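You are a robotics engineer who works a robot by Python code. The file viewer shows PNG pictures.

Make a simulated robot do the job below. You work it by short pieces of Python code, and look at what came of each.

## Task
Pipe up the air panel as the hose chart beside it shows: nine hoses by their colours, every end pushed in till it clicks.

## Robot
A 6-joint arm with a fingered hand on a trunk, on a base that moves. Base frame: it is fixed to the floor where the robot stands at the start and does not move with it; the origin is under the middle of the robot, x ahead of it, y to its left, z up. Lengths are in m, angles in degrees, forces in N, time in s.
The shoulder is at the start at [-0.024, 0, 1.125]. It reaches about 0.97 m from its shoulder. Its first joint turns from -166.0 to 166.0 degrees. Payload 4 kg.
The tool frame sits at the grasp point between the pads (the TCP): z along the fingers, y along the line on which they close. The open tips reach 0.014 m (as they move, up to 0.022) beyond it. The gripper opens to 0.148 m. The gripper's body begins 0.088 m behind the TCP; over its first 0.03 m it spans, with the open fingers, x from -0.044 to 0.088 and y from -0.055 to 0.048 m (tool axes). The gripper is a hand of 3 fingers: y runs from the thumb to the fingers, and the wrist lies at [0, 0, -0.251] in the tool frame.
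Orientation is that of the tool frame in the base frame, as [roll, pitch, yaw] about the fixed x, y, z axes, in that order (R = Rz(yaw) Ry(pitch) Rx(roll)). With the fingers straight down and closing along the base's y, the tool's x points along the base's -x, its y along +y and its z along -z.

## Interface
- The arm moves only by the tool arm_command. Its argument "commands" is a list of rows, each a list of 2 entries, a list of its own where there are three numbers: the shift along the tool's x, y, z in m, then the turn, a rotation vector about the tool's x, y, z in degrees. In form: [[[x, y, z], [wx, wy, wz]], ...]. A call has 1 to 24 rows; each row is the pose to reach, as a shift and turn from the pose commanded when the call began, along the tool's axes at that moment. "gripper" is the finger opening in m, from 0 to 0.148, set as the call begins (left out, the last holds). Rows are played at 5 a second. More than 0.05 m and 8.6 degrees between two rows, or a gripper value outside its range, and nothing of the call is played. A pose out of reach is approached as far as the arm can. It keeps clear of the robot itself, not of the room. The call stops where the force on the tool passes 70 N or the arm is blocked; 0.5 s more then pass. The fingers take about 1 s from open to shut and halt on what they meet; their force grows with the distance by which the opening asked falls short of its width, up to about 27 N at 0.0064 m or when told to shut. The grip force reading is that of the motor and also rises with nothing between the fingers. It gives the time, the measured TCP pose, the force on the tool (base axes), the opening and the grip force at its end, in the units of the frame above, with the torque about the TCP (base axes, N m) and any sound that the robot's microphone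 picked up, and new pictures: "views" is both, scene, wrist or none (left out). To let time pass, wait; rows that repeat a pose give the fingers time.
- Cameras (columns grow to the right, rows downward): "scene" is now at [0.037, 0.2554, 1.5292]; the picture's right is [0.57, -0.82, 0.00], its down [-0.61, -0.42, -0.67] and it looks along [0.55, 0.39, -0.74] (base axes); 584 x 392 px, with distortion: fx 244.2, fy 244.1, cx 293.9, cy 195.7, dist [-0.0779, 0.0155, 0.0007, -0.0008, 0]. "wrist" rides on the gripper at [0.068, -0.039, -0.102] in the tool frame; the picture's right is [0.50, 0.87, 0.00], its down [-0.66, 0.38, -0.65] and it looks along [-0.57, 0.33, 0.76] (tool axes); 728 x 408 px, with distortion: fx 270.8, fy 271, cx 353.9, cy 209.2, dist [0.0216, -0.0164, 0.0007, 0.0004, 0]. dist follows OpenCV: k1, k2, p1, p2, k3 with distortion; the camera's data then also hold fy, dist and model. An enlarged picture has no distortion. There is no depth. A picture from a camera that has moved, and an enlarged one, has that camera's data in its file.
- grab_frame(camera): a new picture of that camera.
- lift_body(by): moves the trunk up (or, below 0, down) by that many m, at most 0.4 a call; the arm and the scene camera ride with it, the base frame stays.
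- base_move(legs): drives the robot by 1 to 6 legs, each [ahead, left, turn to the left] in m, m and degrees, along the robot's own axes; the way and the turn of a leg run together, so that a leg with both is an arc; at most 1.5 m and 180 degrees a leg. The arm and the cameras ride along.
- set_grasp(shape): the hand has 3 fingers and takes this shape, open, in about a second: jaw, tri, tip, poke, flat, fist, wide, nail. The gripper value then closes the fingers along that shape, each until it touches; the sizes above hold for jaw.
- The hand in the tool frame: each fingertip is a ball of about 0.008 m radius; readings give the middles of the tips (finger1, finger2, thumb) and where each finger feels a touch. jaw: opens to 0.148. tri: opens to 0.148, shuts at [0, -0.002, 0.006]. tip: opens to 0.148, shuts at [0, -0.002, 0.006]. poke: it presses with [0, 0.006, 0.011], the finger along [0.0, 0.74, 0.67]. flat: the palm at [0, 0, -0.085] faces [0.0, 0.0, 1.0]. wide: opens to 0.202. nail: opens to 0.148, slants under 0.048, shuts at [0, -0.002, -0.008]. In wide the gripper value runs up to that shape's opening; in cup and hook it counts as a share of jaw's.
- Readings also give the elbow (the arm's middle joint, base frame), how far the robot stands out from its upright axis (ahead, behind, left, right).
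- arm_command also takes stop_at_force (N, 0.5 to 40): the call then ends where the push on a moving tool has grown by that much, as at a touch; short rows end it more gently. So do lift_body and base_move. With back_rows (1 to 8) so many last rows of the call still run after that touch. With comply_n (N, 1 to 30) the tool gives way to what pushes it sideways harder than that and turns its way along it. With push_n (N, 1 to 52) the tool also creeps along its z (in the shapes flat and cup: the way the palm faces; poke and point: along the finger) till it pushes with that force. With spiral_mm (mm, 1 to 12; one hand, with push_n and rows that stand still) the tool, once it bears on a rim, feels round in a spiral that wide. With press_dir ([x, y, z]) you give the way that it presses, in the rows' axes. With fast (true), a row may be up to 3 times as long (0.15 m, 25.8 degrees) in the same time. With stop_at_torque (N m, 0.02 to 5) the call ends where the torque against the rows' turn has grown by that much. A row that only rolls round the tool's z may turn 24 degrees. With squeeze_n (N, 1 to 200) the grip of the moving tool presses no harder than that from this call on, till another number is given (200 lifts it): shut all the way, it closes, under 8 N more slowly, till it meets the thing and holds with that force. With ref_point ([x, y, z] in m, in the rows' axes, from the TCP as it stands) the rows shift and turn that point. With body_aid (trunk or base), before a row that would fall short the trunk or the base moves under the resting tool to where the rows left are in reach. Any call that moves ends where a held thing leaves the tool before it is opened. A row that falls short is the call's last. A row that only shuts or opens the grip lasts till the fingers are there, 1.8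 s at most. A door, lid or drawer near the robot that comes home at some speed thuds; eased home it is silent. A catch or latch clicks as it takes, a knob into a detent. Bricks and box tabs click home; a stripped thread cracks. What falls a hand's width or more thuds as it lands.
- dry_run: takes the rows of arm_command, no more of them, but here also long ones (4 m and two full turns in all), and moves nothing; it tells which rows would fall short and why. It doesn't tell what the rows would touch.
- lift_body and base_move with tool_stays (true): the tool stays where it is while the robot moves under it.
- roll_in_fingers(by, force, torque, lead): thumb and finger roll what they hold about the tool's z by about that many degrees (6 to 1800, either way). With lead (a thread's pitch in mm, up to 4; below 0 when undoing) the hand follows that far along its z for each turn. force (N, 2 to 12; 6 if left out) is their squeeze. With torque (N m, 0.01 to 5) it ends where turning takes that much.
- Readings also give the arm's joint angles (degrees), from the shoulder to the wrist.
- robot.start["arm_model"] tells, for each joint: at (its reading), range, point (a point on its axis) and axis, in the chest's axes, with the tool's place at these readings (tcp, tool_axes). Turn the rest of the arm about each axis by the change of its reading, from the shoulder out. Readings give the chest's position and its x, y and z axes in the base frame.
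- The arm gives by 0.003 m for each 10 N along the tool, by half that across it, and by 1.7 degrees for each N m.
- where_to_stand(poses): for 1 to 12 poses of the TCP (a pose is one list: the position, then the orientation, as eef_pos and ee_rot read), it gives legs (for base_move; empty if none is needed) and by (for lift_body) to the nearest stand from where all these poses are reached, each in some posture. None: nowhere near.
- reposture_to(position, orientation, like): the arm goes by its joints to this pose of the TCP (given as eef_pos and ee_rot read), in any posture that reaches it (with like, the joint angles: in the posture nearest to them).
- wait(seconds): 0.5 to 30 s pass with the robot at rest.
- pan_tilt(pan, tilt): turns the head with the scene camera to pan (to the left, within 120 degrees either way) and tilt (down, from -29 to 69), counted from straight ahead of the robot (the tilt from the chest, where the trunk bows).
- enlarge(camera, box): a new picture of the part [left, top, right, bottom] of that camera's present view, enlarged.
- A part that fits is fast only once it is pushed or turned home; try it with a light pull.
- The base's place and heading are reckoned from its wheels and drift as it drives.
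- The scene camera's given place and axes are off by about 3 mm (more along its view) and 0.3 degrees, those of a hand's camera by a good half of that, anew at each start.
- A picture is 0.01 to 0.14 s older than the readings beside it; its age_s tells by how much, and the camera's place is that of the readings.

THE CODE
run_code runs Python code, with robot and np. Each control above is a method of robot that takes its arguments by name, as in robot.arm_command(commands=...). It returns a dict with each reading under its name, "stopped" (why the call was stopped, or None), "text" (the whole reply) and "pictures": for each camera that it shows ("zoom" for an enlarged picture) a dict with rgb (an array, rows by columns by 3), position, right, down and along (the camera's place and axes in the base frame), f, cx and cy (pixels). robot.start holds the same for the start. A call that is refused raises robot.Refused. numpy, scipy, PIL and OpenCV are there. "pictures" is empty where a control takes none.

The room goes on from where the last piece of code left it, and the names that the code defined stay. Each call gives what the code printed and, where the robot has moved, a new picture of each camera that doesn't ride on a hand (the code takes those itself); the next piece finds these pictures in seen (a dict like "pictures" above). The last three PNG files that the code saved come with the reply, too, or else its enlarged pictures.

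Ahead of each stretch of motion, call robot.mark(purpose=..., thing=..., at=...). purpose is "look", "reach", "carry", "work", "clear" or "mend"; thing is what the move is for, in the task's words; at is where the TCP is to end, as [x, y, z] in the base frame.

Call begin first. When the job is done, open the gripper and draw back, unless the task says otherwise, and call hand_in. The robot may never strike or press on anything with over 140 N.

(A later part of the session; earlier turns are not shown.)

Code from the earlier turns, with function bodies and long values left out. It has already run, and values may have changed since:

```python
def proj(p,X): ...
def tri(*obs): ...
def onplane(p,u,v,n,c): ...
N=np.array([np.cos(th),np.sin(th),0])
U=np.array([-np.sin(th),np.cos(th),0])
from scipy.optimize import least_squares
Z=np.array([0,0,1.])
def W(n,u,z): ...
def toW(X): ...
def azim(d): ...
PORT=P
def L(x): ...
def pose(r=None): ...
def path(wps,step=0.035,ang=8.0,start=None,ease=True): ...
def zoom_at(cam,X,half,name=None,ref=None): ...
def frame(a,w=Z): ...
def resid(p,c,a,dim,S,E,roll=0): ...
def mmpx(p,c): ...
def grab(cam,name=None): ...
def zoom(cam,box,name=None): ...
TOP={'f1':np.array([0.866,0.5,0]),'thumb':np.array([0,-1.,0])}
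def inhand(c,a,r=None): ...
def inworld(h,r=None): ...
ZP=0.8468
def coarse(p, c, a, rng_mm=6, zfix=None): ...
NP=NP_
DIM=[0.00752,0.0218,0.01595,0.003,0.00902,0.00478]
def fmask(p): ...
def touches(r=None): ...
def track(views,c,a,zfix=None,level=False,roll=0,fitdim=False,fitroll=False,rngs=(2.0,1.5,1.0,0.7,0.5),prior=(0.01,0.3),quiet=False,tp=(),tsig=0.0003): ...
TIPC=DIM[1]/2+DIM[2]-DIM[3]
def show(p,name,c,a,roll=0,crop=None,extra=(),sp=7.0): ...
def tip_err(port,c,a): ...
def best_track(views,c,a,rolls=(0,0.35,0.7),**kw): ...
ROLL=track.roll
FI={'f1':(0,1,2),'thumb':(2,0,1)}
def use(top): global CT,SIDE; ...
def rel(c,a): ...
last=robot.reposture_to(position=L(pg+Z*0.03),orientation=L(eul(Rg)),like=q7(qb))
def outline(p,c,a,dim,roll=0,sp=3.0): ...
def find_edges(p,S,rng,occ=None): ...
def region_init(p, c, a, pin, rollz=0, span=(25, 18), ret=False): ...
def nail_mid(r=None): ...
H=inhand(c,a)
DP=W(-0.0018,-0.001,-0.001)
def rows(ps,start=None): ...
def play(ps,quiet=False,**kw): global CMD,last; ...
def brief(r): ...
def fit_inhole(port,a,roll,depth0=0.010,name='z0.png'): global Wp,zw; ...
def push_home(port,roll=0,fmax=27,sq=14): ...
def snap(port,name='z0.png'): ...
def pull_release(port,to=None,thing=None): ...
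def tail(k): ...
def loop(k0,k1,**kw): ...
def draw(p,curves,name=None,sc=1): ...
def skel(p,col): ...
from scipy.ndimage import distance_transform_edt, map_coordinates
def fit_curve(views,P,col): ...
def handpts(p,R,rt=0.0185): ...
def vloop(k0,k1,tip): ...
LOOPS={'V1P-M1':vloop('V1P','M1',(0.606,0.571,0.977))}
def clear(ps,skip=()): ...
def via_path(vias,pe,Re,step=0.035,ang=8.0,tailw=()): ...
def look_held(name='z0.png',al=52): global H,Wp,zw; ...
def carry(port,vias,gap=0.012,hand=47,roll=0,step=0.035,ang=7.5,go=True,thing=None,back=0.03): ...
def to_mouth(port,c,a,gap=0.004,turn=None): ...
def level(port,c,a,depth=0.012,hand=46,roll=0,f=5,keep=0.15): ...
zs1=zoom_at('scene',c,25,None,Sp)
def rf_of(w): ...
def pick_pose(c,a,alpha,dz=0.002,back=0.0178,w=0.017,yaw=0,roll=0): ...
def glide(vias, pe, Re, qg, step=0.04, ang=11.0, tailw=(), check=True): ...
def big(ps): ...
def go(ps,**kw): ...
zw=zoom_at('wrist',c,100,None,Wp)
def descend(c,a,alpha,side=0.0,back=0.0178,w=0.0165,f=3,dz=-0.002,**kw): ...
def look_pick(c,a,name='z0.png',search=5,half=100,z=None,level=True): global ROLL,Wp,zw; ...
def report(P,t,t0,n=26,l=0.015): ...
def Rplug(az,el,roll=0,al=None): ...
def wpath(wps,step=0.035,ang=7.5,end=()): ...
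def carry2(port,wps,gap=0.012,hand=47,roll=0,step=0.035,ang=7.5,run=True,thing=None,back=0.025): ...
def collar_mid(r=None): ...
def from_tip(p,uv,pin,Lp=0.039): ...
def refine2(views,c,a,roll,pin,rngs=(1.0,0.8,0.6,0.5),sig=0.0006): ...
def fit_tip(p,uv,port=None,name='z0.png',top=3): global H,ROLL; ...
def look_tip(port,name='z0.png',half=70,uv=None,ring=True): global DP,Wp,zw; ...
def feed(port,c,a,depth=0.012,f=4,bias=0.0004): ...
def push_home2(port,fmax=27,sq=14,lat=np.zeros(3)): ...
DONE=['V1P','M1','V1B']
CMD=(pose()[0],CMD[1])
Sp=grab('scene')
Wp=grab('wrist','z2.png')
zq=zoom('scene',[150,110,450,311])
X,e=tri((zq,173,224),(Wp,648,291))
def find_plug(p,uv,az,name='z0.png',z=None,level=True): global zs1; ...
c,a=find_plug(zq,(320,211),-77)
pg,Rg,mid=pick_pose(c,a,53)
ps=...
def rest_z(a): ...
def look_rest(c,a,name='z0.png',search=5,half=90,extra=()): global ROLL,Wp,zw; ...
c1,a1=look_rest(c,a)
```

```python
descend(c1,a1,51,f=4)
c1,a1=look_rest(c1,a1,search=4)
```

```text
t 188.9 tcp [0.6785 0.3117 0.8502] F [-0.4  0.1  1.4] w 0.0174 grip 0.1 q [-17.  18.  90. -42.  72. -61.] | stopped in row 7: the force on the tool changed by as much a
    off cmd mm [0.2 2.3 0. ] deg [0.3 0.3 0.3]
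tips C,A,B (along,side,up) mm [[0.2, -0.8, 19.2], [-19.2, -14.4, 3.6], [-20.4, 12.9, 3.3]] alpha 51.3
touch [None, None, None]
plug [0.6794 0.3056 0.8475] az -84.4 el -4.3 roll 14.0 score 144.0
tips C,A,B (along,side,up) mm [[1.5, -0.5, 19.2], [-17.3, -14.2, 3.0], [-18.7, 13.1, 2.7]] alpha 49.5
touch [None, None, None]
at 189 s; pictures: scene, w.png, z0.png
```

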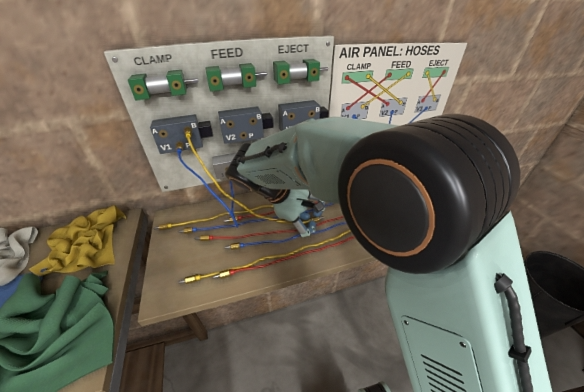

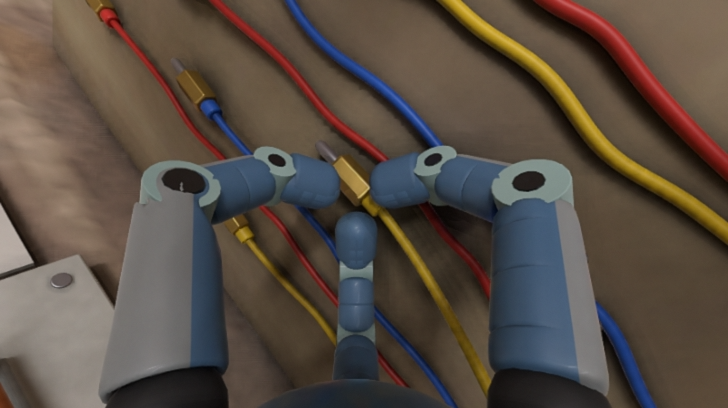

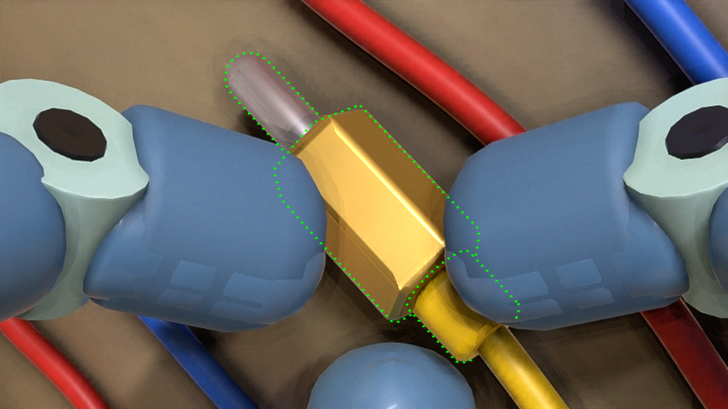

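```python
def close_lift2(c,a,lift=0.03,down=0.002,sq=6,shift=np.zeros(3)):
    global H
    p_,R_=CMD
    play([(p_-Z*down+shift,R_)]*3,gripper=0.0,squeeze_n=sq); rel(c,a); H=inhand(c,a); p_,R_=CMD
    if lift: play([(p_+Z*d,R_) for d in np.array([0.17,0.43,0.75,1.05])*lift]); print(last['fingertips'],last.get('touch'))
def look_held2(name='z0.png',half=75,als=(35,45,55),yaws=(0,)):
    global H,zw,Wp,ROLL
    p_,R_=pose(); pin=collar_mid(); Wp=grab('wrist','w.png'); zw=zoom_at('wrist',pin+0.022*(R_@(0.7*TOP[CT]+[0,0,0.7])),half,None,Wp); res=[]
    a=R_@(0.707*TOP[CT]+np.array([0,0,0.707])); c0,a0=region_init(zw,pin+0.015*a,a,pin,span=(20,24))
    uv=proj(zw,c0+a0*TIPC); return fit_tip(zw,uv,None,name,top=2)
close_lift2(c1,a1)
c2,a2=look_held2()
```

```text
t 190.0 tcp [0.6785 0.3123 0.8501] F [-1.4  1.3  5.7] w 0.0058 grip 6.1 q [-17.  18.  91. -42.  72. -61.] 
    off cmd mm [0.3 2.9 1.9] deg [0.1 0.  0.3]
tips C,A,B (along,side,up) mm [[-6.4, -0.7, 16.4], [-15.6, -13.3, 3.4], [-16.0, 10.4, 3.4]] alpha 49.3
touch [[-4.9, -0.4, 5.6], [-10.2, -7.6, -1.9], [-10.7, 5.8, -0.6]]
t 191.2 tcp [0.6794 0.3133 0.8793] F [-0.5 -0.7  0.4] w 0.0058 grip 6.1 q [-18.  16.  88. -42.  75. -63.] 
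    off cmd mm [ 1.2  3.8 -0.4] deg [ 0.  -0.2  0.3]
[[0.013, 0.0058, -0.0067], [-0.0107, 0.0059, -0.0068], [-0.0005, -0.0076, -0.0103]] [[0.0072, 0.0052, 0.0015], [-0.0067, 0.0039, -0.0004], [-0.0009, -0.0029, -0.0027]]
plug [0.6828 0.3    0.8724] az -77.6 el -20.9 roll 58.0 n 81 med 0.65 score 49.0 pin along -16.8 off 0.1 
plug [0.6825 0.3007 0.873 ] az -78.5 el -19.8 roll 58.0 n 82 med 0.63 score 49.0 pin along -15.9 off 0.2 
tips C,A,B (along,side,up) mm [[-19.8, 0.3, 13.5], [-25.2, -12.5, -0.0], [-23.1, 11.1, 0.4]] alpha 32.9
touch [[-15.9, 0.5, 5.4], [-17.4, -7.3, -3.8], [-17.0, 6.5, -1.4]]
at 191 s; pictures: scene, w.png, z0.png
```

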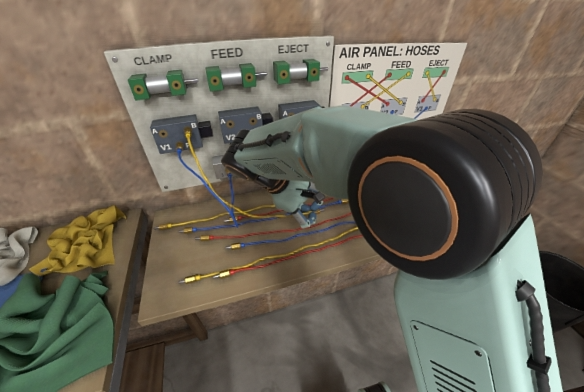

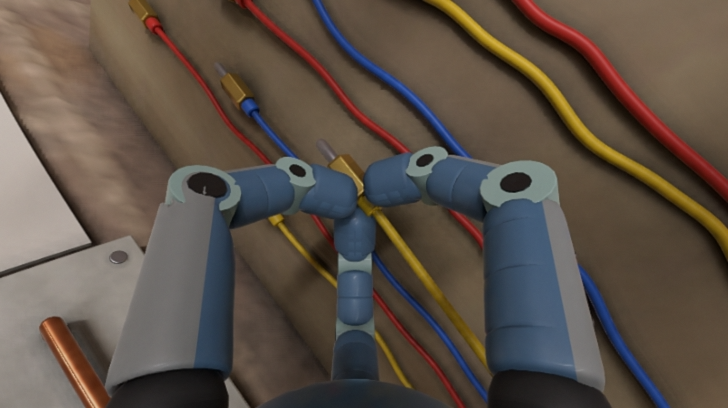

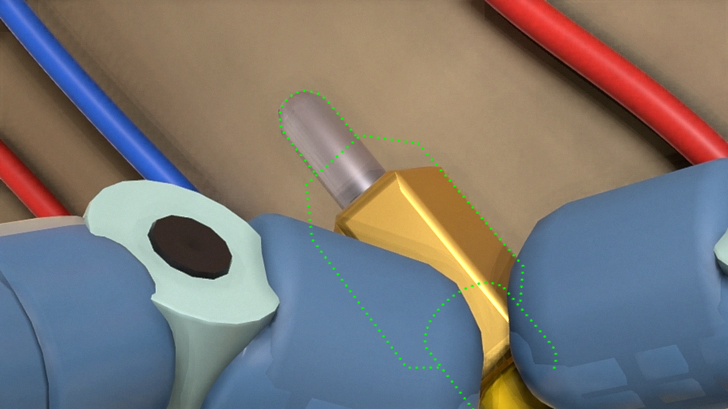

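```python
def refine2(views,c,a,roll,pin,rngs=(1.0,0.8,0.6,0.5),sig=0.0006,al0=-0.015):
    c_0,a_0=c.copy(),a.copy()
    for rg in rngs:
        D=[find_edges(p,outline(p,c,a,DIM,roll,4.0),max(2.0,round(rg*mmpx(p,c)))) for p in views]
        a0,s0,w0=frame(a); c0=c; r0=roll
        def un(x):
            aa=a0+s0*x[3]*0.03+w0*x[4]*0.03; return c0+x[:3]*1e-3,aa/np.linalg.norm(aa),r0+x[5]*0.1
        def f(x):
            cc,aa,rr=un(x); o=[resid(p,cc,aa,DIM,S,E,rr) for p,(S,E) in zip(views,D) if len(S)]
            o=[np.sign(e)*np.sqrt(np.log1p(e**2)) for e in o]; d=pin-cc; al=d@aa
            return np.concatenate(o+[(cc-c_0)/0.01,(aa-a_0)/0.3,x[5:]*0.1,(d-al*aa)/sig,[(al-al0)/0.002]])
        s=least_squares(f,np.zeros(6),max_nfev=25); c,a,roll=un(s.x)
    e=np.concatenate([resid(p,c,a,DIM,S,E,roll) for p,(S,E) in zip(views,D) if len(S)]); d=pin-c
    return np.exp(-0.5*(e/0.7)**2).sum(),c,a,roll,len(e),np.median(np.abs(e)),d@a,np.linalg.norm(d-a*(d@a))
def nail_gap():
    T=last.get('touch'); i=FI[CT]
    try: return np.linalg.norm(np.array(T[i[1]],float)-np.array(T[i[2]],float))
    except Exception: return 0.009
def collar_mid(r=None):
    r=r or last; T=r.get('touch'); p_,R_=pose(r); i=FI[CT]
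    ok=[T is not None and T[j] is not None and not isinstance(T[j],str) and len(T[j])==3 for j in i]
    return nail_mid(r)+R_@(0.7*TOP[CT]-np.array([0,0,0.7]))*(0.0014 if ok[0] else 0.0008)
def fit_tip(p,uv,port=None,name='z0.png',top=2):
    global H,ROLL
    pin=collar_mid(); res=[]; al0=-0.0095 if nail_gap()>0.012 else -0.0145
    for dl in (-0.003,0,0.003):
        c,a=from_tip(p,uv,pin,TIPC-al0+dl)
        for r0 in (0,0.26,0.52,0.79): res.append(refine2([p],c,a,r0,pin,al0=al0))
    res.sort(key=lambda r:-r[0])
    for s,cc,aa,ro,n,md,al,off in res[:top]:
        print('plug',toW(cc),'az',np.degrees(np.arctan2(aa@U,aa@N)).round(1),'el',np.degrees(np.arcsin(aa[2])).round(1),'roll',(np.degrees(ro)%60).round(),'n',n,'med',md.round(2),'score',s.round(),'pin along',round(al*1e3,1),'off',round(off*1e3,1),end=' ')
        if port: tip_err(port,cc,aa)
        else: print()
    s,c,a,ROLL=res[0][:4]; H=inhand(c,a); rel(c,a); show(p,name,c,a,ROLL); return c,a
c2,a2=fit_tip(zw,proj(zw,c2+a2*TIPC))
```

```text
plug [0.6816 0.3058 0.8747] az -87.0 el -7.2 roll 1.0 n 142 med 0.61 score 83.0 pin along -10.9 off 2.6 
plug [0.6816 0.3058 0.8747] az -87.0 el -7.2 roll 1.0 n 141 med 0.6 score 82.0 pin along -10.9 off 2.6 
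tips C,A,B (along,side,up) mm [[-9.7, -1.4, 16.3], [-16.1, -15.3, 4.4], [-17.7, 8.4, 4.4]] alpha 46.4
touch [[-7.9, -0.9, 7.5], [-10.4, -9.1, -1.1], [-11.6, 4.7, 1.2]]
at 191 s; pictures: z0.png
```

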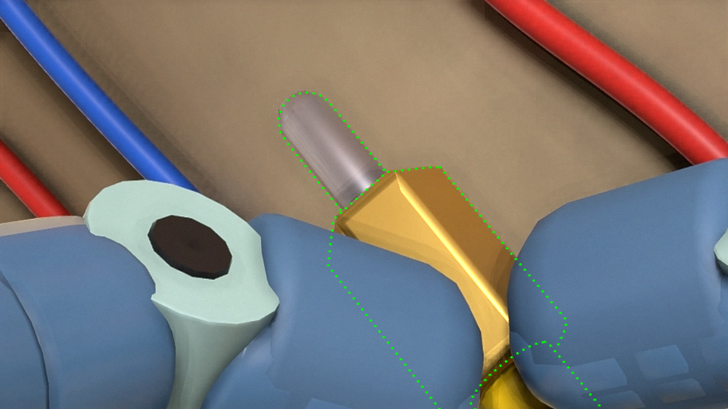

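```python
p_,R_=CMD
play([(p_+Z*0.002,R_),(p_+Z*0.004,R_)],squeeze_n=9); print(last['fingertips'],last.get('touch'),nail_gap())
c2,a2=look_tip(None,ring=False,half=75)
```

```text
t 191.8 tcp [0.6796 0.3116 0.8833] F [-0.1  0.   0. ] w 0.0055 grip 8.9 q [-18.  16.  88. -41.  75. -64.] 
    off cmd mm [ 1.3  2.1 -0.4] deg [ 0.  -0.1  0.3]
[[0.0115, 0.005, -0.0074], [-0.0107, 0.0059, -0.0068], [0.0004, -0.0075, -0.0113]] [[0.0074, 0.0049, 0.001], [-0.0077, 0.0032, -0.0001], [-0.0008, -0.0003, -0.0045]] 0.015235156710713547
Traceback (most recent call last):
  File "code141", line 3, in <module>
    c2,a2=look_tip(None,ring=False,half=75)
          ~~~~~~~~^^^^^^^^^^^^^^^^^^^^^^^^^
  File "code131", line 5, in look_tip
    return fit_tip(zw,uv if uv is not None else proj(zw,c+a*TIPC),port,name,top=2)
  File "code140", line 28, in fit_tip
    for r0 in (0,0.26,0.52,0.79): res.append(refine2([p],c,a,r0,pin,al0=al0))
                                             ~~~~~~~^^^^^^^^^^^^^^^^^^^^^^^^
  File "code140", line 13, in refine2
    e=np.concatenate([resid(p,c,a,DIM,S,E,roll) for p,(S,E) in zip(views,D) if len(S)]); d=pin-c
ValueError: need at least one array to concatenate
at 192 s; pictures: scene, w.png
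```

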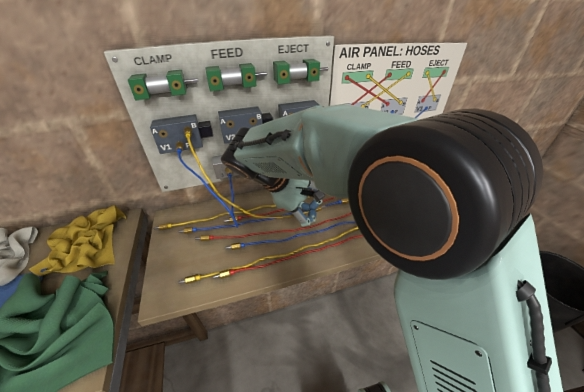

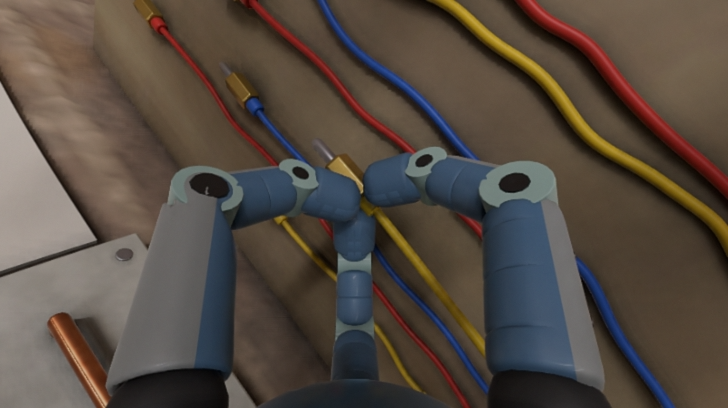

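```python
_ref2=refine2
def refine2(views,c,a,roll,pin,**kw):
    try: return _ref2(views,c,a,roll,pin,**kw)
    except ValueError: return np.float64(0),c,a,roll,0,np.float64(9),0,0
c2,a2=look_tip(None,ring=False,half=75)
wps=[((0.685,0.32,0.98),(-68,5)),((0.69,0.37,1.10),(-35,10)),((0.705,0.41,1.175),(-8,3))]
ps=carry2('FR',wps,run=False)
```

```text
plug [0.6842 0.2999 0.8813] az -82.5 el -0.2 roll 1.0 n 144 med 0.32 score 99.0 pin along -15.0 off 2.9 
plug [0.6833 0.3003 0.882 ] az -73.9 el -0.6 roll 50.0 n 63 med 0.8 score 30.0 pin along -14.6 off 0.4 
tips C,A,B (along,side,up) mm [[-12.9, -3.4, 15.5], [-20.8, -14.4, 4.9], [-20.8, 7.8, 3.9]] alpha 53.3
touch [[-14.6, -2.2, 5.7], [-15.7, -10.4, -1.8], [-14.7, 4.7, 0.1]]
q min [ -28.   -7.   65.  -52.   61. -159.] max [-18.  15.  89. -19.  77. -66.] maxstep [ 2.  3.  5.  7.  4. 12.]
rows 14 clear (min,row,end) {'V1P-M1': (np.float64(0.07), 0, np.float64(0.178))} max n 0.776 min z 0.894
every row is in reach
fingertips at the last pose, as now bent (base frame): [[0.638, 0.557, 1.188], [0.634, 0.577, 1.188], [0.64, 0.568, 1.198]]
at 192 s; pictures: scene, w.png, z0.png
```

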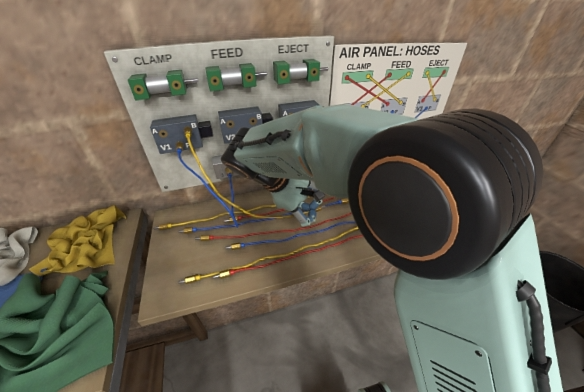

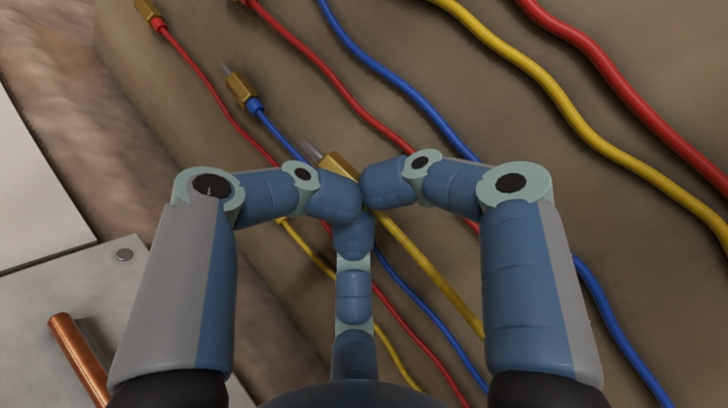

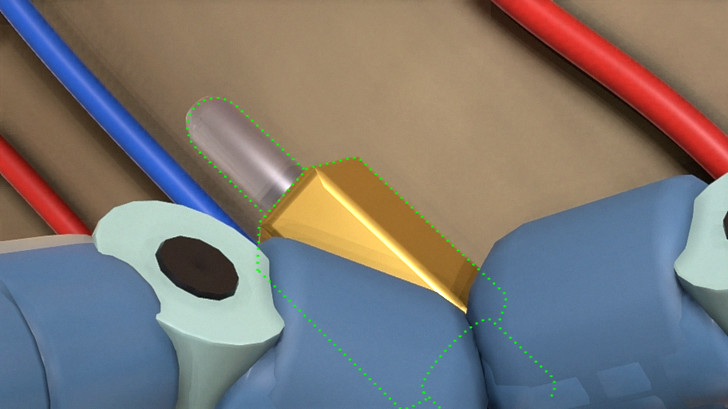

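```python
last=robot.wait(seconds=0.5); brief(last); print(last['fingertips'],last.get('touch'),nail_gap())
c2,a2=look_tip(None,ring=False,half=75)
```

```text
t 192.7 tcp [0.6796 0.3116 0.8833] F [-0.1  0.9  0. ] w 0.0046 grip 8.8 q [-18.  16.  88. -42.  75. -64.] 
[[0.0107, 0.0037, -0.0076], [-0.0099, 0.0034, -0.0074], [0.0001, -0.0066, -0.0109]] [[0.0038, 0.0045, -0.0025], [-0.0036, 0.0054, -0.0016], [0.0003, -0.0016, -0.0052]] 0.0075086616650372525
plug [0.6839 0.2999 0.8819] az -83.3 el -1.7 roll 60.0 n 145 med 0.53 score 89.0 pin along -17.2 off 3.2 
plug [0.6839 0.2999 0.882 ] az -83.3 el -1.8 roll 0.0 n 145 med 0.5 score 89.0 pin along -17.1 off 3.1 
tips C,A,B (along,side,up) mm [[-13.7, -3.0, 13.7], [-19.8, -13.6, 4.7], [-19.4, 7.0, 4.8]] alpha 51.8
touch [[-14.1, -3.2, 6.1], [-17.3, -6.7, 0.2], [-17.4, 0.7, -1.0]]
at 193 s; pictures: scene, w.png, z0.png
```

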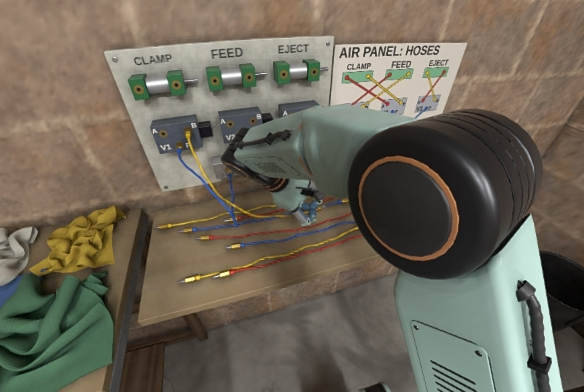

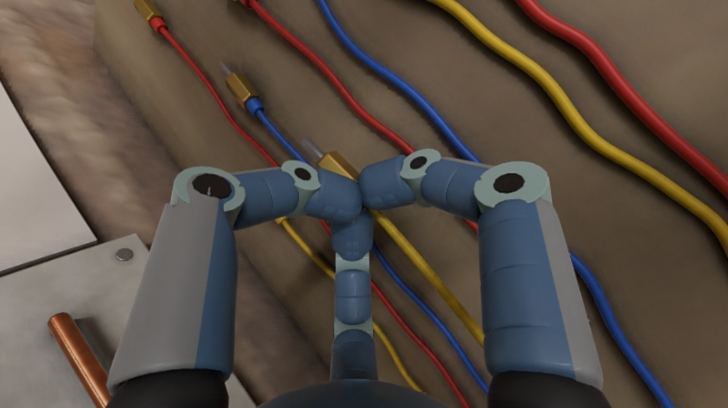

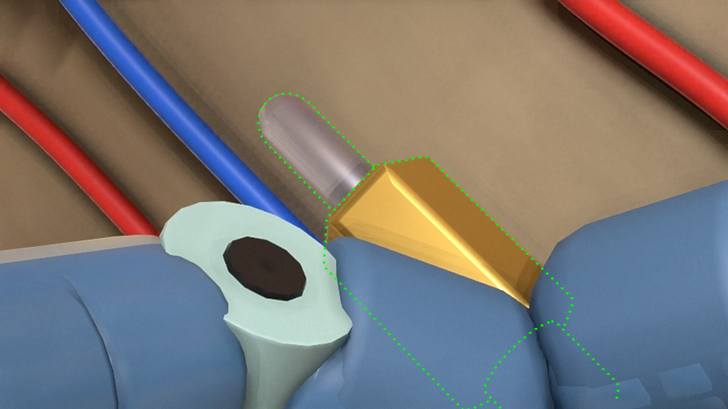

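```python
def pin_alt(port,c,a):
    # the same tip, with its distance taken from the finger touches instead of the apparent size
    pin=collar_mid(); o=zw['position']; best=None
    for k in np.linspace(0.92,1.08,65):
        cc=o+(c-o)*k; d=pin-cc; e=np.linalg.norm(d-a*(d@a))**2+(0.3*(d@a+0.0145))**2
        if best is None or e<best[0]: best=(e,k)
    k=best[1]; c2=o+(c+a*TIPC-o)*k-a*TIPC; print('by touch: scale',round(k,3),end=' '); tip_err(port,c2,a); return c2
ps=carry2('FR',wps,thing='yellow hose, second end, to FEED right',hand=49); print(last['fingertips'],last.get('touch'),nail_gap())
c3,a3=look_tip('FR'); pin_alt('FR',c3,a3);
```

```text
q min [ -29.   -7.   62.  -54.   63. -161.] max [-18.  15.  90. -17.  77. -66.] maxstep [ 3.  4.  6.  8.  3. 12.]
rows 14 clear (min,row,end) {'V1P-M1': (np.float64(0.069), 0, np.float64(0.18))} max n 0.777 min z 0.894
t 196.0 tcp [0.7496 0.4211 1.1842] F [-0.1  0.  -0.1] w 0.0033 grip 8.9 q [ -19.    1.   62.  -17.   65. -161.] 
    off cmd mm [-0.6  2.7 -1.8] deg [-0.   0.1  0.3]
[[0.0107, 0.0037, -0.0076], [-0.0099, 0.0034, -0.0074], [0.0001, -0.0066, -0.0109]] [[0.0041, 0.0052, -0.0022], [-0.0037, 0.0051, -0.0024], [-0.0001, -0.0014, -0.0062]] 0.007803204469959762
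panel offset mm [-1.7  1.1 -0.8] [('FR', 72)] rms 0.04
plug [0.7622 0.4217 1.1841] az 1.1 el 1.4 roll 4.0 n 140 med 0.36 score 101.0 pin along -17.9 off 0.5 tip gap 0.0118 left 0.0004 up -0.001
plug [0.7622 0.4217 1.1841] az 1.1 el 1.4 roll 4.0 n 140 med 0.36 score 101.0 pin along -17.9 off 0.5 tip gap 0.0118 left 0.0004 up -0.001
tips C,A,B (along,side,up) mm [[-14.5, -0.3, 13.0], [-20.6, -10.8, 3.9], [-19.7, 9.8, 3.9]] alpha 50.5
touch [[-15.5, -0.1, 6.0], [-18.1, -4.3, -1.2], [-18.0, 3.5, -1.0]]
by touch: scale 0.995 tip gap 0.0122 left 0.0001 up -0.0005
at 196 s; pictures: scene, w.png, z0.png
```

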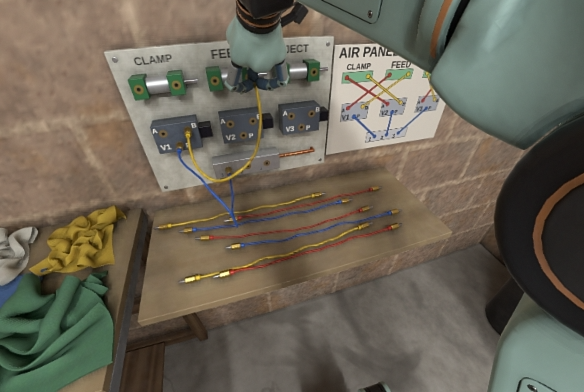

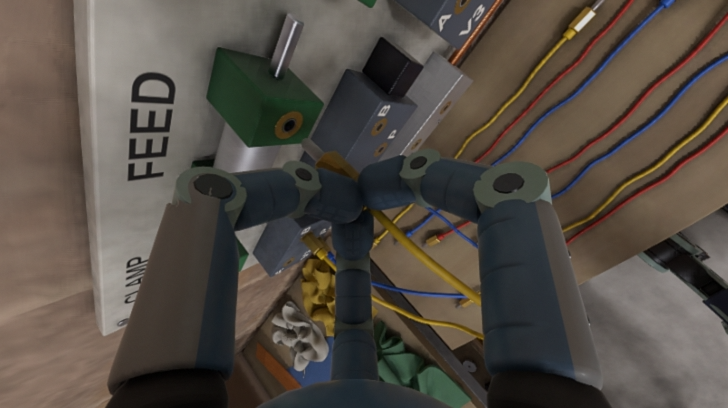

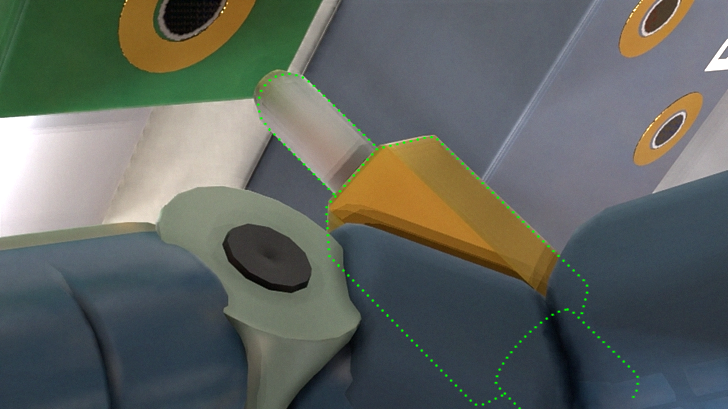

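```python
def feed(port,c,a,depth=0.014,f=7,bias=0.0003):
    e=c+a*TIPC-(PORT[port]+DP); gap=-(e@NP)-DIM[3]; lat=e-NP*(e@NP)-Z*bias; p_,R_=CMD; an=a-NP*(a@NP)
    robot.mark(purpose='work',thing=f'hose end into port {port}',at=L(p_-lat+NP*(gap+0.016)))
    if np.linalg.norm(lat)>0.0016:
        d=-lat+NP*max(gap-0.005,0); play([(p_-lat*0.8+NP*(d@NP)*0.5,R_),(p_+d,R_)],quiet=True); c,a=inworld(H); e=tip_err(port,c,a)
        gap=-(e@NP)-DIM[3]; lat=e-NP*(e@NP)-Z*bias; p_,R_=CMD
    tot=gap+depth; n=max(2,int(np.ceil(tot/0.0028)))
    play([(p_-lat+NP*d+an*min(max(d-gap-0.003,0)*2.5,0.03),R_) for d in np.linspace(0.0015,tot,n)],stop_at_force=f)
    c,a=inworld(H); tip_err(port,c,a); print(last['fingertips'],last.get('touch')); return c,a
c5,a5=feed('FR',c3,a3)
c6,a6,dep=fit_inhole('FR',a5,ROLL)
```

```text
t 198.3 tcp [0.7655 0.4183 1.188 ] F [-2.9  0.   0.2] w 0.0046 grip 9.0 q [ -18.    4.   57.  -16.   67. -163.] | stopped in row 9: the force on the tool changed by as much a
    off cmd mm [-0.1  0.5  0.7] deg [0.1 0.1 0.2]
tip gap -0.0041 left -0.0023 up 0.0028
[[0.0107, 0.0037, -0.0076], [-0.0097, 0.0052, -0.0084], [-0.0004, -0.0051, -0.0126]] [[0.0035, 0.0045, -0.0016], [-0.0037, 0.0042, -0.0036], [-0.0001, -0.0018, -0.0058]]
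depth mm 8.2 tilt left -0.1 up 4.3 score 37.0
tips C,A,B (along,side,up) mm [[-19.8, -3.2, 18.1], [-23.9, -14.3, 8.9], [-25.6, 6.1, 8.6]] alpha 53.4
touch [[-18.4, -3.5, 10.7], [-21.0, -7.1, 3.6], [-21.9, 0.1, 5.4]]
at 198 s; pictures: scene, z0.png
```

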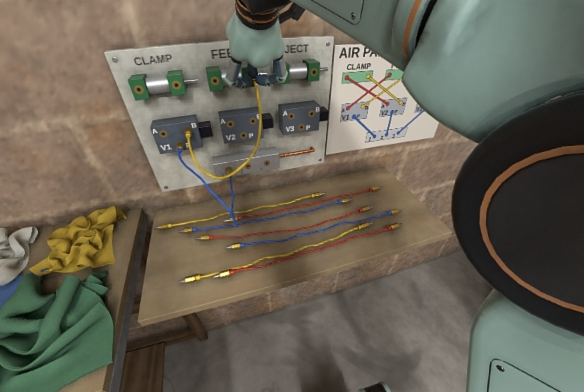

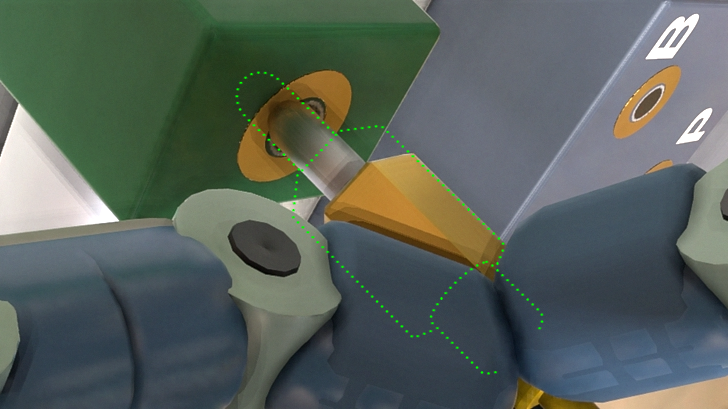

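```python
c5,a5=look_tip('FR',ring=False); pin_alt('FR',c5,a5);
zoom_at('wrist',PORT['FR']+DP-NP*0.004,61,'z1.png',Wp);
```

```text
plug [0.7746 0.4194 1.1881] az -0.7 el 2.4 roll 3.0 n 95 med 0.38 score 73.0 pin along -14.0 off 1.5 tip gap -0.0006 left -0.0025 up 0.0035
plug [0.7746 0.4194 1.1882] az -0.8 el 2.5 roll 3.0 n 94 med 0.38 score 73.0 pin along -14.0 off 1.5 tip gap -0.0006 left -0.0025 up 0.0035
tips C,A,B (along,side,up) mm [[-13.0, -0.8, 13.3], [-16.7, -11.9, 3.9], [-18.5, 8.5, 3.6]] alpha 51.5
touch [[-11.3, -1.1, 5.9], [-13.6, -4.7, -1.3], [-14.7, 2.5, 0.5]]
by touch: scale 0.99 tip gap 0.0001 left -0.0032 up 0.0045
at 198 s; pictures: w.png, z0.png, z1.png
```

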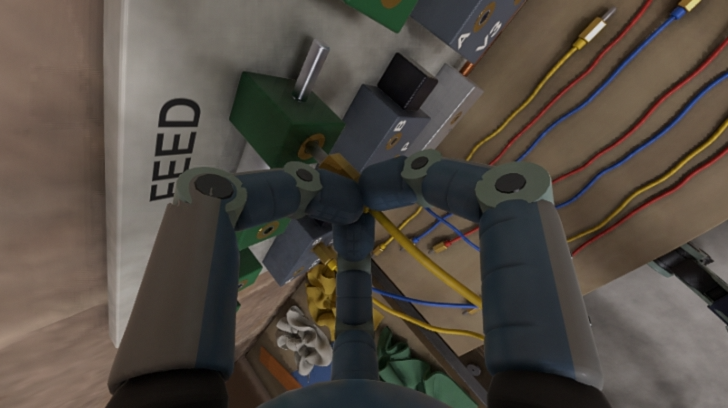

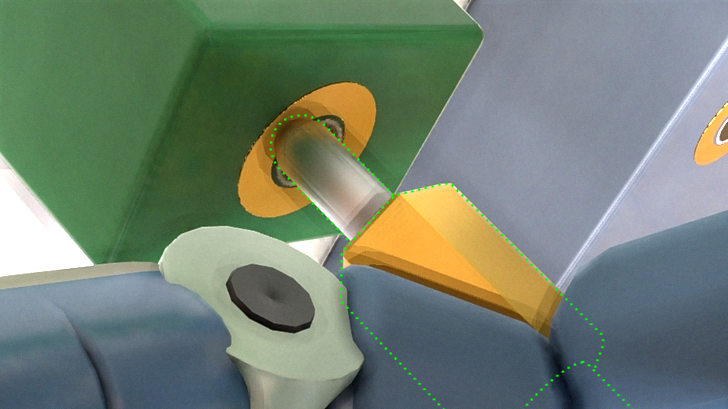

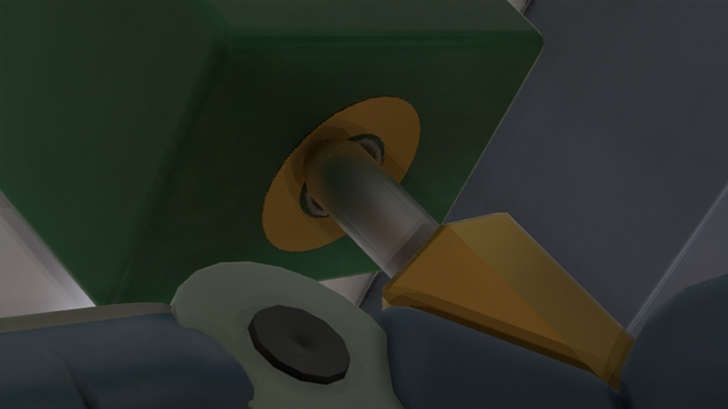

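```python
def feed(port,c,a,depth=0.014,f=7,bias=0.0002,g0=0.003,tol=0.0013,mark=True):
    def err(c,a):
        e=c+a*TIPC-(PORT[port]+DP); return -(e@NP)-DIM[3], e-NP*(e@NP)-Z*bias
    gap,lat=err(c,a); p_,R_=CMD; an=a-NP*(a@NP)
    if mark: robot.mark(purpose='work',thing=f'hose end into port {port}',at=L(p_-lat+NP*(gap+0.016)))
    d=-lat+NP*(gap-g0); n=max(2,int(np.ceil(np.linalg.norm(d)/0.004)))
    play([(p_-lat*min(1,(i+1.5)/n)+NP*(d@NP)*(i+1)/n,R_) for i in range(n)],quiet=True); c,a=inworld(H); tip_err(port,c,a); gap,lat=err(c,a); p_,R_=CMD
    if np.linalg.norm(lat)>0.002:
        play([(p_-lat*0.9+NP*min(max(gap-0.002,0),0.001),R_)]*2,quiet=True); c,a=inworld(H); tip_err(port,c,a); gap,lat=err(c,a); p_,R_=CMD
    tot=gap+depth; n=max(2,int(np.ceil(tot/0.0025)))
    play([(p_-lat*0.7+NP*d+an*min(max(d-gap-0.003,0)*2.5,0.03),R_) for d in np.linspace(0.001,tot,n)],stop_at_force=f)
    c,a=inworld(H); tip_err(port,c,a); print(last['fingertips'],last.get('touch')); return c,a
c5,a5=feed('FR',c5,a5,g0=0.002)
snap('FR','z0.png')
```

```text
tip gap 0.0013 left 0.0009 up -0.0013
t 201.1 tcp [0.7754 0.4203 1.1865] F [-2.9  0.4  0.5] w 0.0038 grip 8.8 q [ -18.    6.   54.  -16.   67. -163.] | stopped in row 7: the force on the tool changed by as much a
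    off cmd mm [-0.   0.7  0.5] deg [-0.   0.   0.4]
tip gap -0.0106 left -0.0004 up 0.002
[[0.0107, 0.0037, -0.0076], [-0.0098, 0.0053, -0.0079], [0.0, -0.0052, -0.0122]] [[0.004, 0.0048, -0.0023], [-0.004, 0.004, -0.0019], [0.0007, -0.0008, -0.0066]]
at 201 s; pictures: scene, z0.png
```

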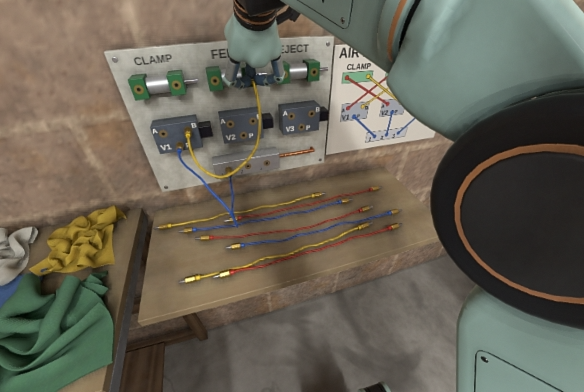

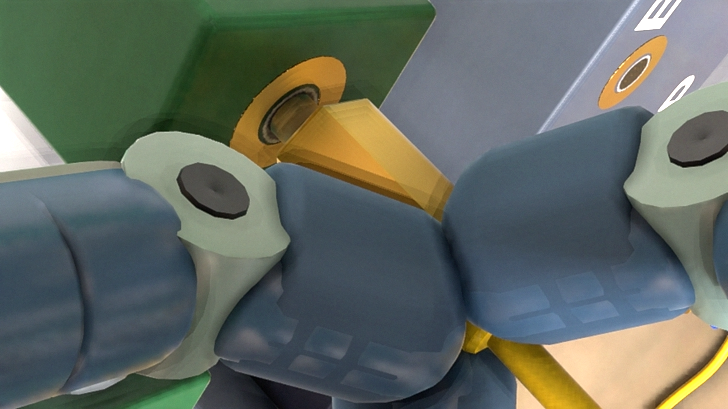

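```python
ok=push_home2('FR',lat=-Z*0.001); print(ok)
```

```text
t 203.2 tcp [0.7826 0.4202 1.1866] F [-14.7  -0.1  -1.8] w 0.0044 grip 14.1 q [ -17.    9.   50.  -15.   69. -164.] | stopped in row 7: the held thing left the tool; the commande
   !! heard: snap
    off cmd mm [0. 0. 0.] deg [0. 0. 0.]
touch vs port [[-0.0236, -0.0066, -0.0006], [-0.0248, 0.0034, -0.0013], [-0.025, -0.0015, 0.0043]] [[0.0112, 0.0062, -0.0081], [-0.0098, 0.0067, -0.0078], [0.0001, -0.0023, -0.0129]]
True
at 203 s; pictures: scene, z0.png
```

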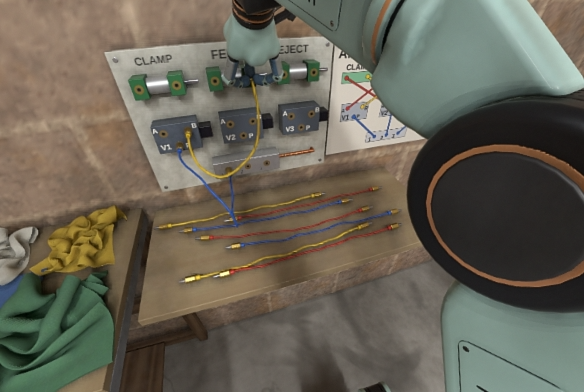

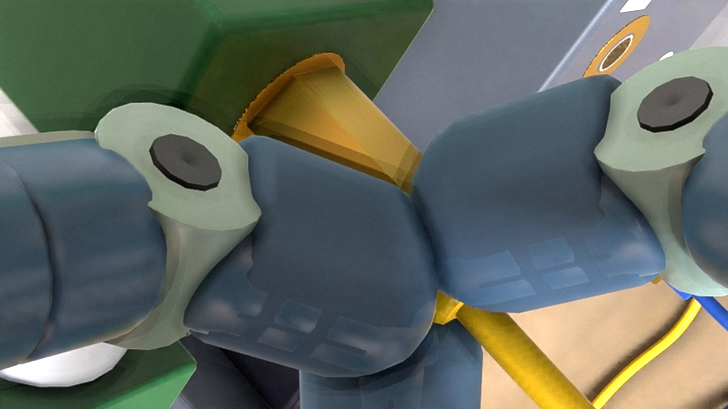

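```python
def pull_release(port,to=None,thing=None,w=0.017,pull=0.0045):
    global CMD
    p_,R_=CMD; pm=pose()[0]; f0=max(0,-(np.array(last['ft_force'])@NP)); tot=0.001*f0/2.2+pull+(p_-pm)@NP*0.5
    play([(p_-NP*tot*s,R_) for s in (0.35,0.7,0.9,1.0)]); print('pull N',round(np.array(last['ft_force'])@NP,1),'touch',toW(np.array(touches())-PORT[port]-DP).round(4).tolist() if touches() else None); snap(port,'z1.png')
    p_,R_=CMD; p_=pose()[0]*0.7+p_*0.3; to=to if to is not None else p_-NP*0.06+Z*0.05; up=R_@(0.7*TOP[CT]-np.array([0,0,0.7]))
    robot.mark(purpose='clear',thing=thing or f'hose end in port {port}',at=L(to))
    play([(p_,R_)]+path([(p_-NP*0.010+up*0.009,R_),(to,R_)],step=0.025,start=(p_,R_)),gripper=0.021,squeeze_n=200); CMD=(pose()[0],CMD[1]); DONE.append(port)
pull_release('FR',to=W(0.725,0.405,1.24),thing='yellow hose end in FEED right')
Sp=grab('scene'); zq=zoom('scene',[150,70,390,231],'z0.png'); Wp=grab('wrist','z2.png')
```

```text
t 204.1 tcp [0.7793 0.4224 1.1844] F [ 5.   0.2 -0.2] w 0.0033 grip 13.6 q [ -18.    7.   53.  -16.   68. -163.] 
    off cmd mm [ 7.8  2.1 -2.2] deg [ 0.1 -0.1  0. ]
pull N 5.0 touch [[-0.026, -0.0029, -0.0024], [-0.0257, 0.0046, -0.0022], [-0.0255, 0.002, 0.0033]]
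t 205.8 tcp [0.7304 0.4048 1.2389] F [ 0.1 -0.5  0.3] w 0.0211 grip 0.0 q [ -18.    2.   51.  -15.   75. -165.] 
    off cmd mm [ 5.4 -0.2 -1.1] deg [ 0.1 -0.1  0. ]
at 206 s; pictures: scene, z1.png, z0.png, z2.png
```

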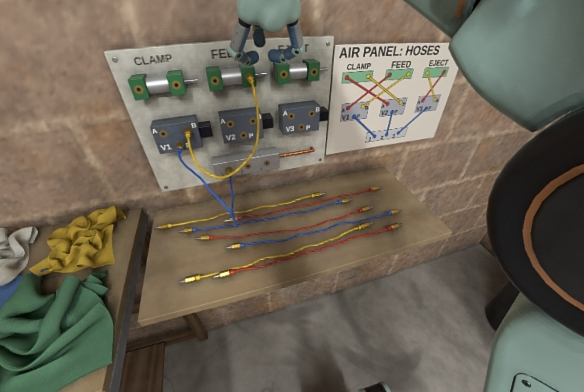

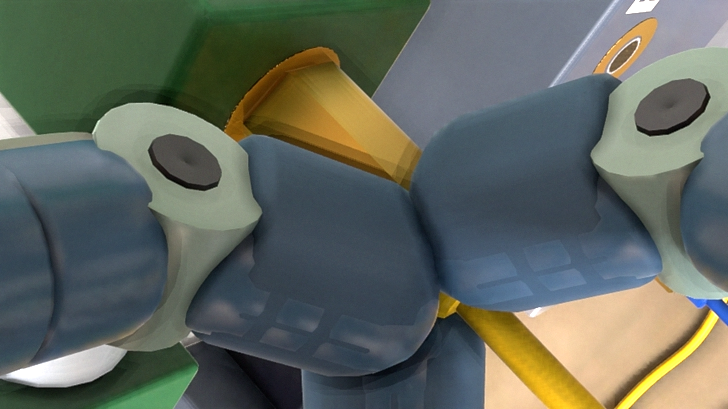

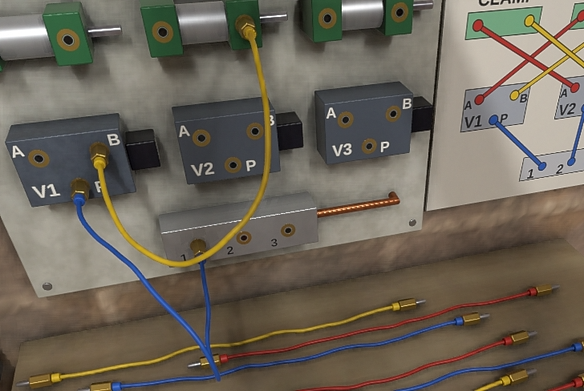

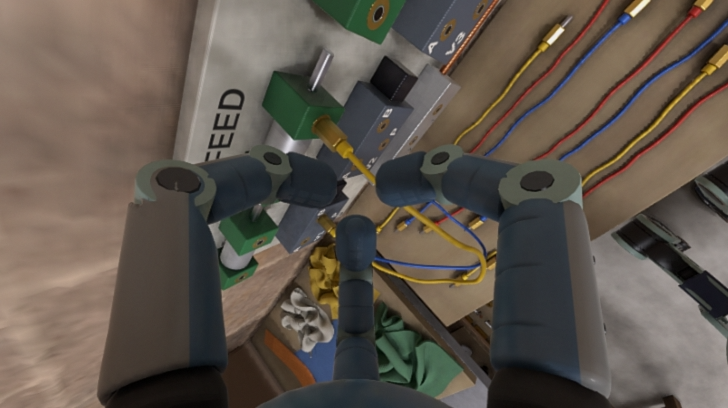

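```python
def fit_loop(k0,k1,col,views,P=None,wsm=25):
    P=loop(k0,k1,Lg=0.13) if P is None else P; n=len(P); Ds=[]
    for p in views:
        m=skel(p,col) if col!='yellow' else (lambda r:(r[...,0]>r[...,2]*2.6+10)&(r[...,1]>r[...,2]*2+8)&(r[...,1]>0.72*r[...,0]))(p['rgb'].astype(float))
        Ds.append((distance_transform_edt(~m),fmask(p) if p.get('cam')=='w' else np.zeros(m.shape,bool)))
    P0=P.copy()
    def f(x):
        Q=np.r_[P[:1],x.reshape(-1,3),P[-1:]]; o=[]; X=Q[:,0:1]*N+Q[:,1:2]*U+Q[:,2:3]*Z
        for p,(D,fm) in zip(views,Ds):
            uv=proj(p,X); d=map_coordinates(D,[uv[:,1],uv[:,0]],order=1,mode='nearest'); vis=map_coordinates(fm.astype(float),[uv[:,1],uv[:,0]],order=0,mode='nearest')<0.5
            o.append(np.sqrt(np.log1p((d/5)**2))*vis)
        l=np.linalg.norm(np.diff(Q,axis=0),axis=1); o.append((l-0.015)*600); o.append(np.diff(Q-P0,2,axis=0).ravel()*wsm*10); return np.concatenate(o)
    s=least_squares(f,P[1:-1].ravel(),x_scale=0.01,diff_step=5e-4,max_nfev=40); return np.r_[P[:1],s.x.reshape(-1,3),P[-1:]]
print(toW(W(1,2,3)), np.allclose(W(1,2,3),N*1+U*2+Z*3))
zw2=zoom('wrist',[280,100,540,310]); zw2['cam']='w'
PY=fit_loop('V1B','FR','yellow',[zq,zw2]); print(PY[::2].round(3))
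draw(zq,[(PY,(255,0,0)),(LOOPS['V1P-M1'][::3],(0,255,0))],'z0.png'); draw(zw2,[(PY,(255,0,0)),(LOOPS['V1P-M1'][::3],(0,255,0))],'z1.png');
```

```text
[1. 2. 3.] True
[[0.773 0.568 1.09 ]
 [0.743 0.566 1.084]
 [0.714 0.562 1.076]
 [0.686 0.553 1.068]
 [0.662 0.537 1.062]
 [0.643 0.514 1.062]
 [0.634 0.487 1.073]
 [0.636 0.463 1.09 ]
 [0.647 0.445 1.111]
 [0.666 0.434 1.133]
 [0.689 0.43  1.152]
 [0.715 0.426 1.167]
 [0.743 0.424 1.179]
 [0.772 0.42  1.186]]
at 206 s; pictures: z0.png, z1.png
```

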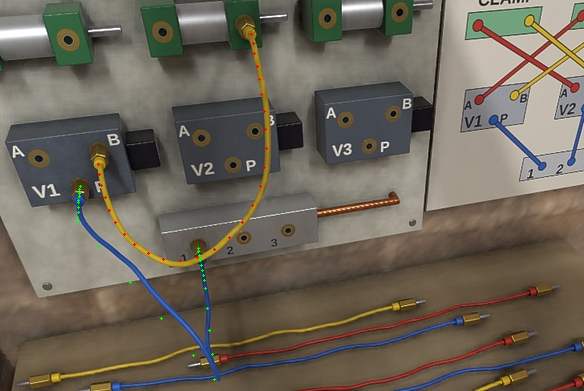

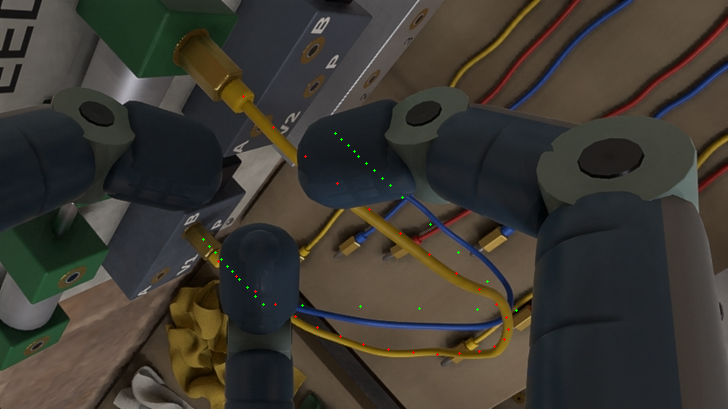

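```python
def dens(P,k0,k1): return np.r_[[tail(k0)+[0.025,0,0]],[tail(k0)+[0.012,0,0]],np.concatenate([np.linspace(P[i],P[i+1],3)[:-1] for i in range(len(P)-1)]),P[-1:],[tail(k1)+[0.012,0,0]],[tail(k1)+[0.025,0,0]]]
LOOPS['V1B-FR']=dens(PY,'V1B','FR')
def find_at(n,u,az,name='z0.png',**kw):
    uv=proj(Sp,W(n,u,ZP)); return find_plug(Sp,uv,az,name,**kw)
c,a=find_at(0.749,0.070,-91,'z1.png')
YAW=10
pg,Rg,mid=pick_pose(c,a,53,yaw=YAW)
ps=glide([((0.715,0.28,1.21),0.3),((0.73,0.115,1.02),0.8),((0.745,0.085,0.93),0.98)],pg+Z*0.03,Rg,[10,20,80,-41,77,-72],ang=7.5,step=0.04)
robot.mark(purpose='reach',thing='red hose, first end',at=L(pg))
go(ps,gripper=0.017)
c1,a1=look_pick(c,a)
```

```text
plug [0.7472 0.0755 0.8468] az -89.0 el -0.0 roll 6.0 n 143 med 0.62 score 75.0
q end [  9.  22.  78. -39.  58. -91.] 0.0
q min [ -16.    1.   51.  -39.   58. -163.] max [  9.  22.  78. -16.  80. -91.] maxstep [4. 4. 4. 3. 3. 8.]
rows 15 clear (min,row,end) {'V1P-M1': (np.float64(0.239), 14, np.float64(0.239)), 'V1B-FR': (np.float64(0.057), 0, np.float64(0.154))} max n 0.796 min z 0.87
t 209.2 tcp [0.7446 0.0845 0.88  ] F [-0.2  0.   0.7] w 0.0162 grip 0.0 q [  9.  22.  78. -39.  59. -91.] 
    off cmd mm [-1.3  2.7  2.6] deg [-0.   0.1  0.4]
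plug [0.7478 0.0758 0.8468] az -90.4 el -0.0 roll 17.0 n 152 med 0.31 score 113.0
tips C,A,B (along,side,up) mm [[-1.0, -2.7, 48.7], [-16.1, -20.3, 34.5], [-22.5, 6.8, 35.2]] alpha 53.9
touch [None, None, None]
at 209 s; pictures: scene, z1.png, w.png, z0.png
```

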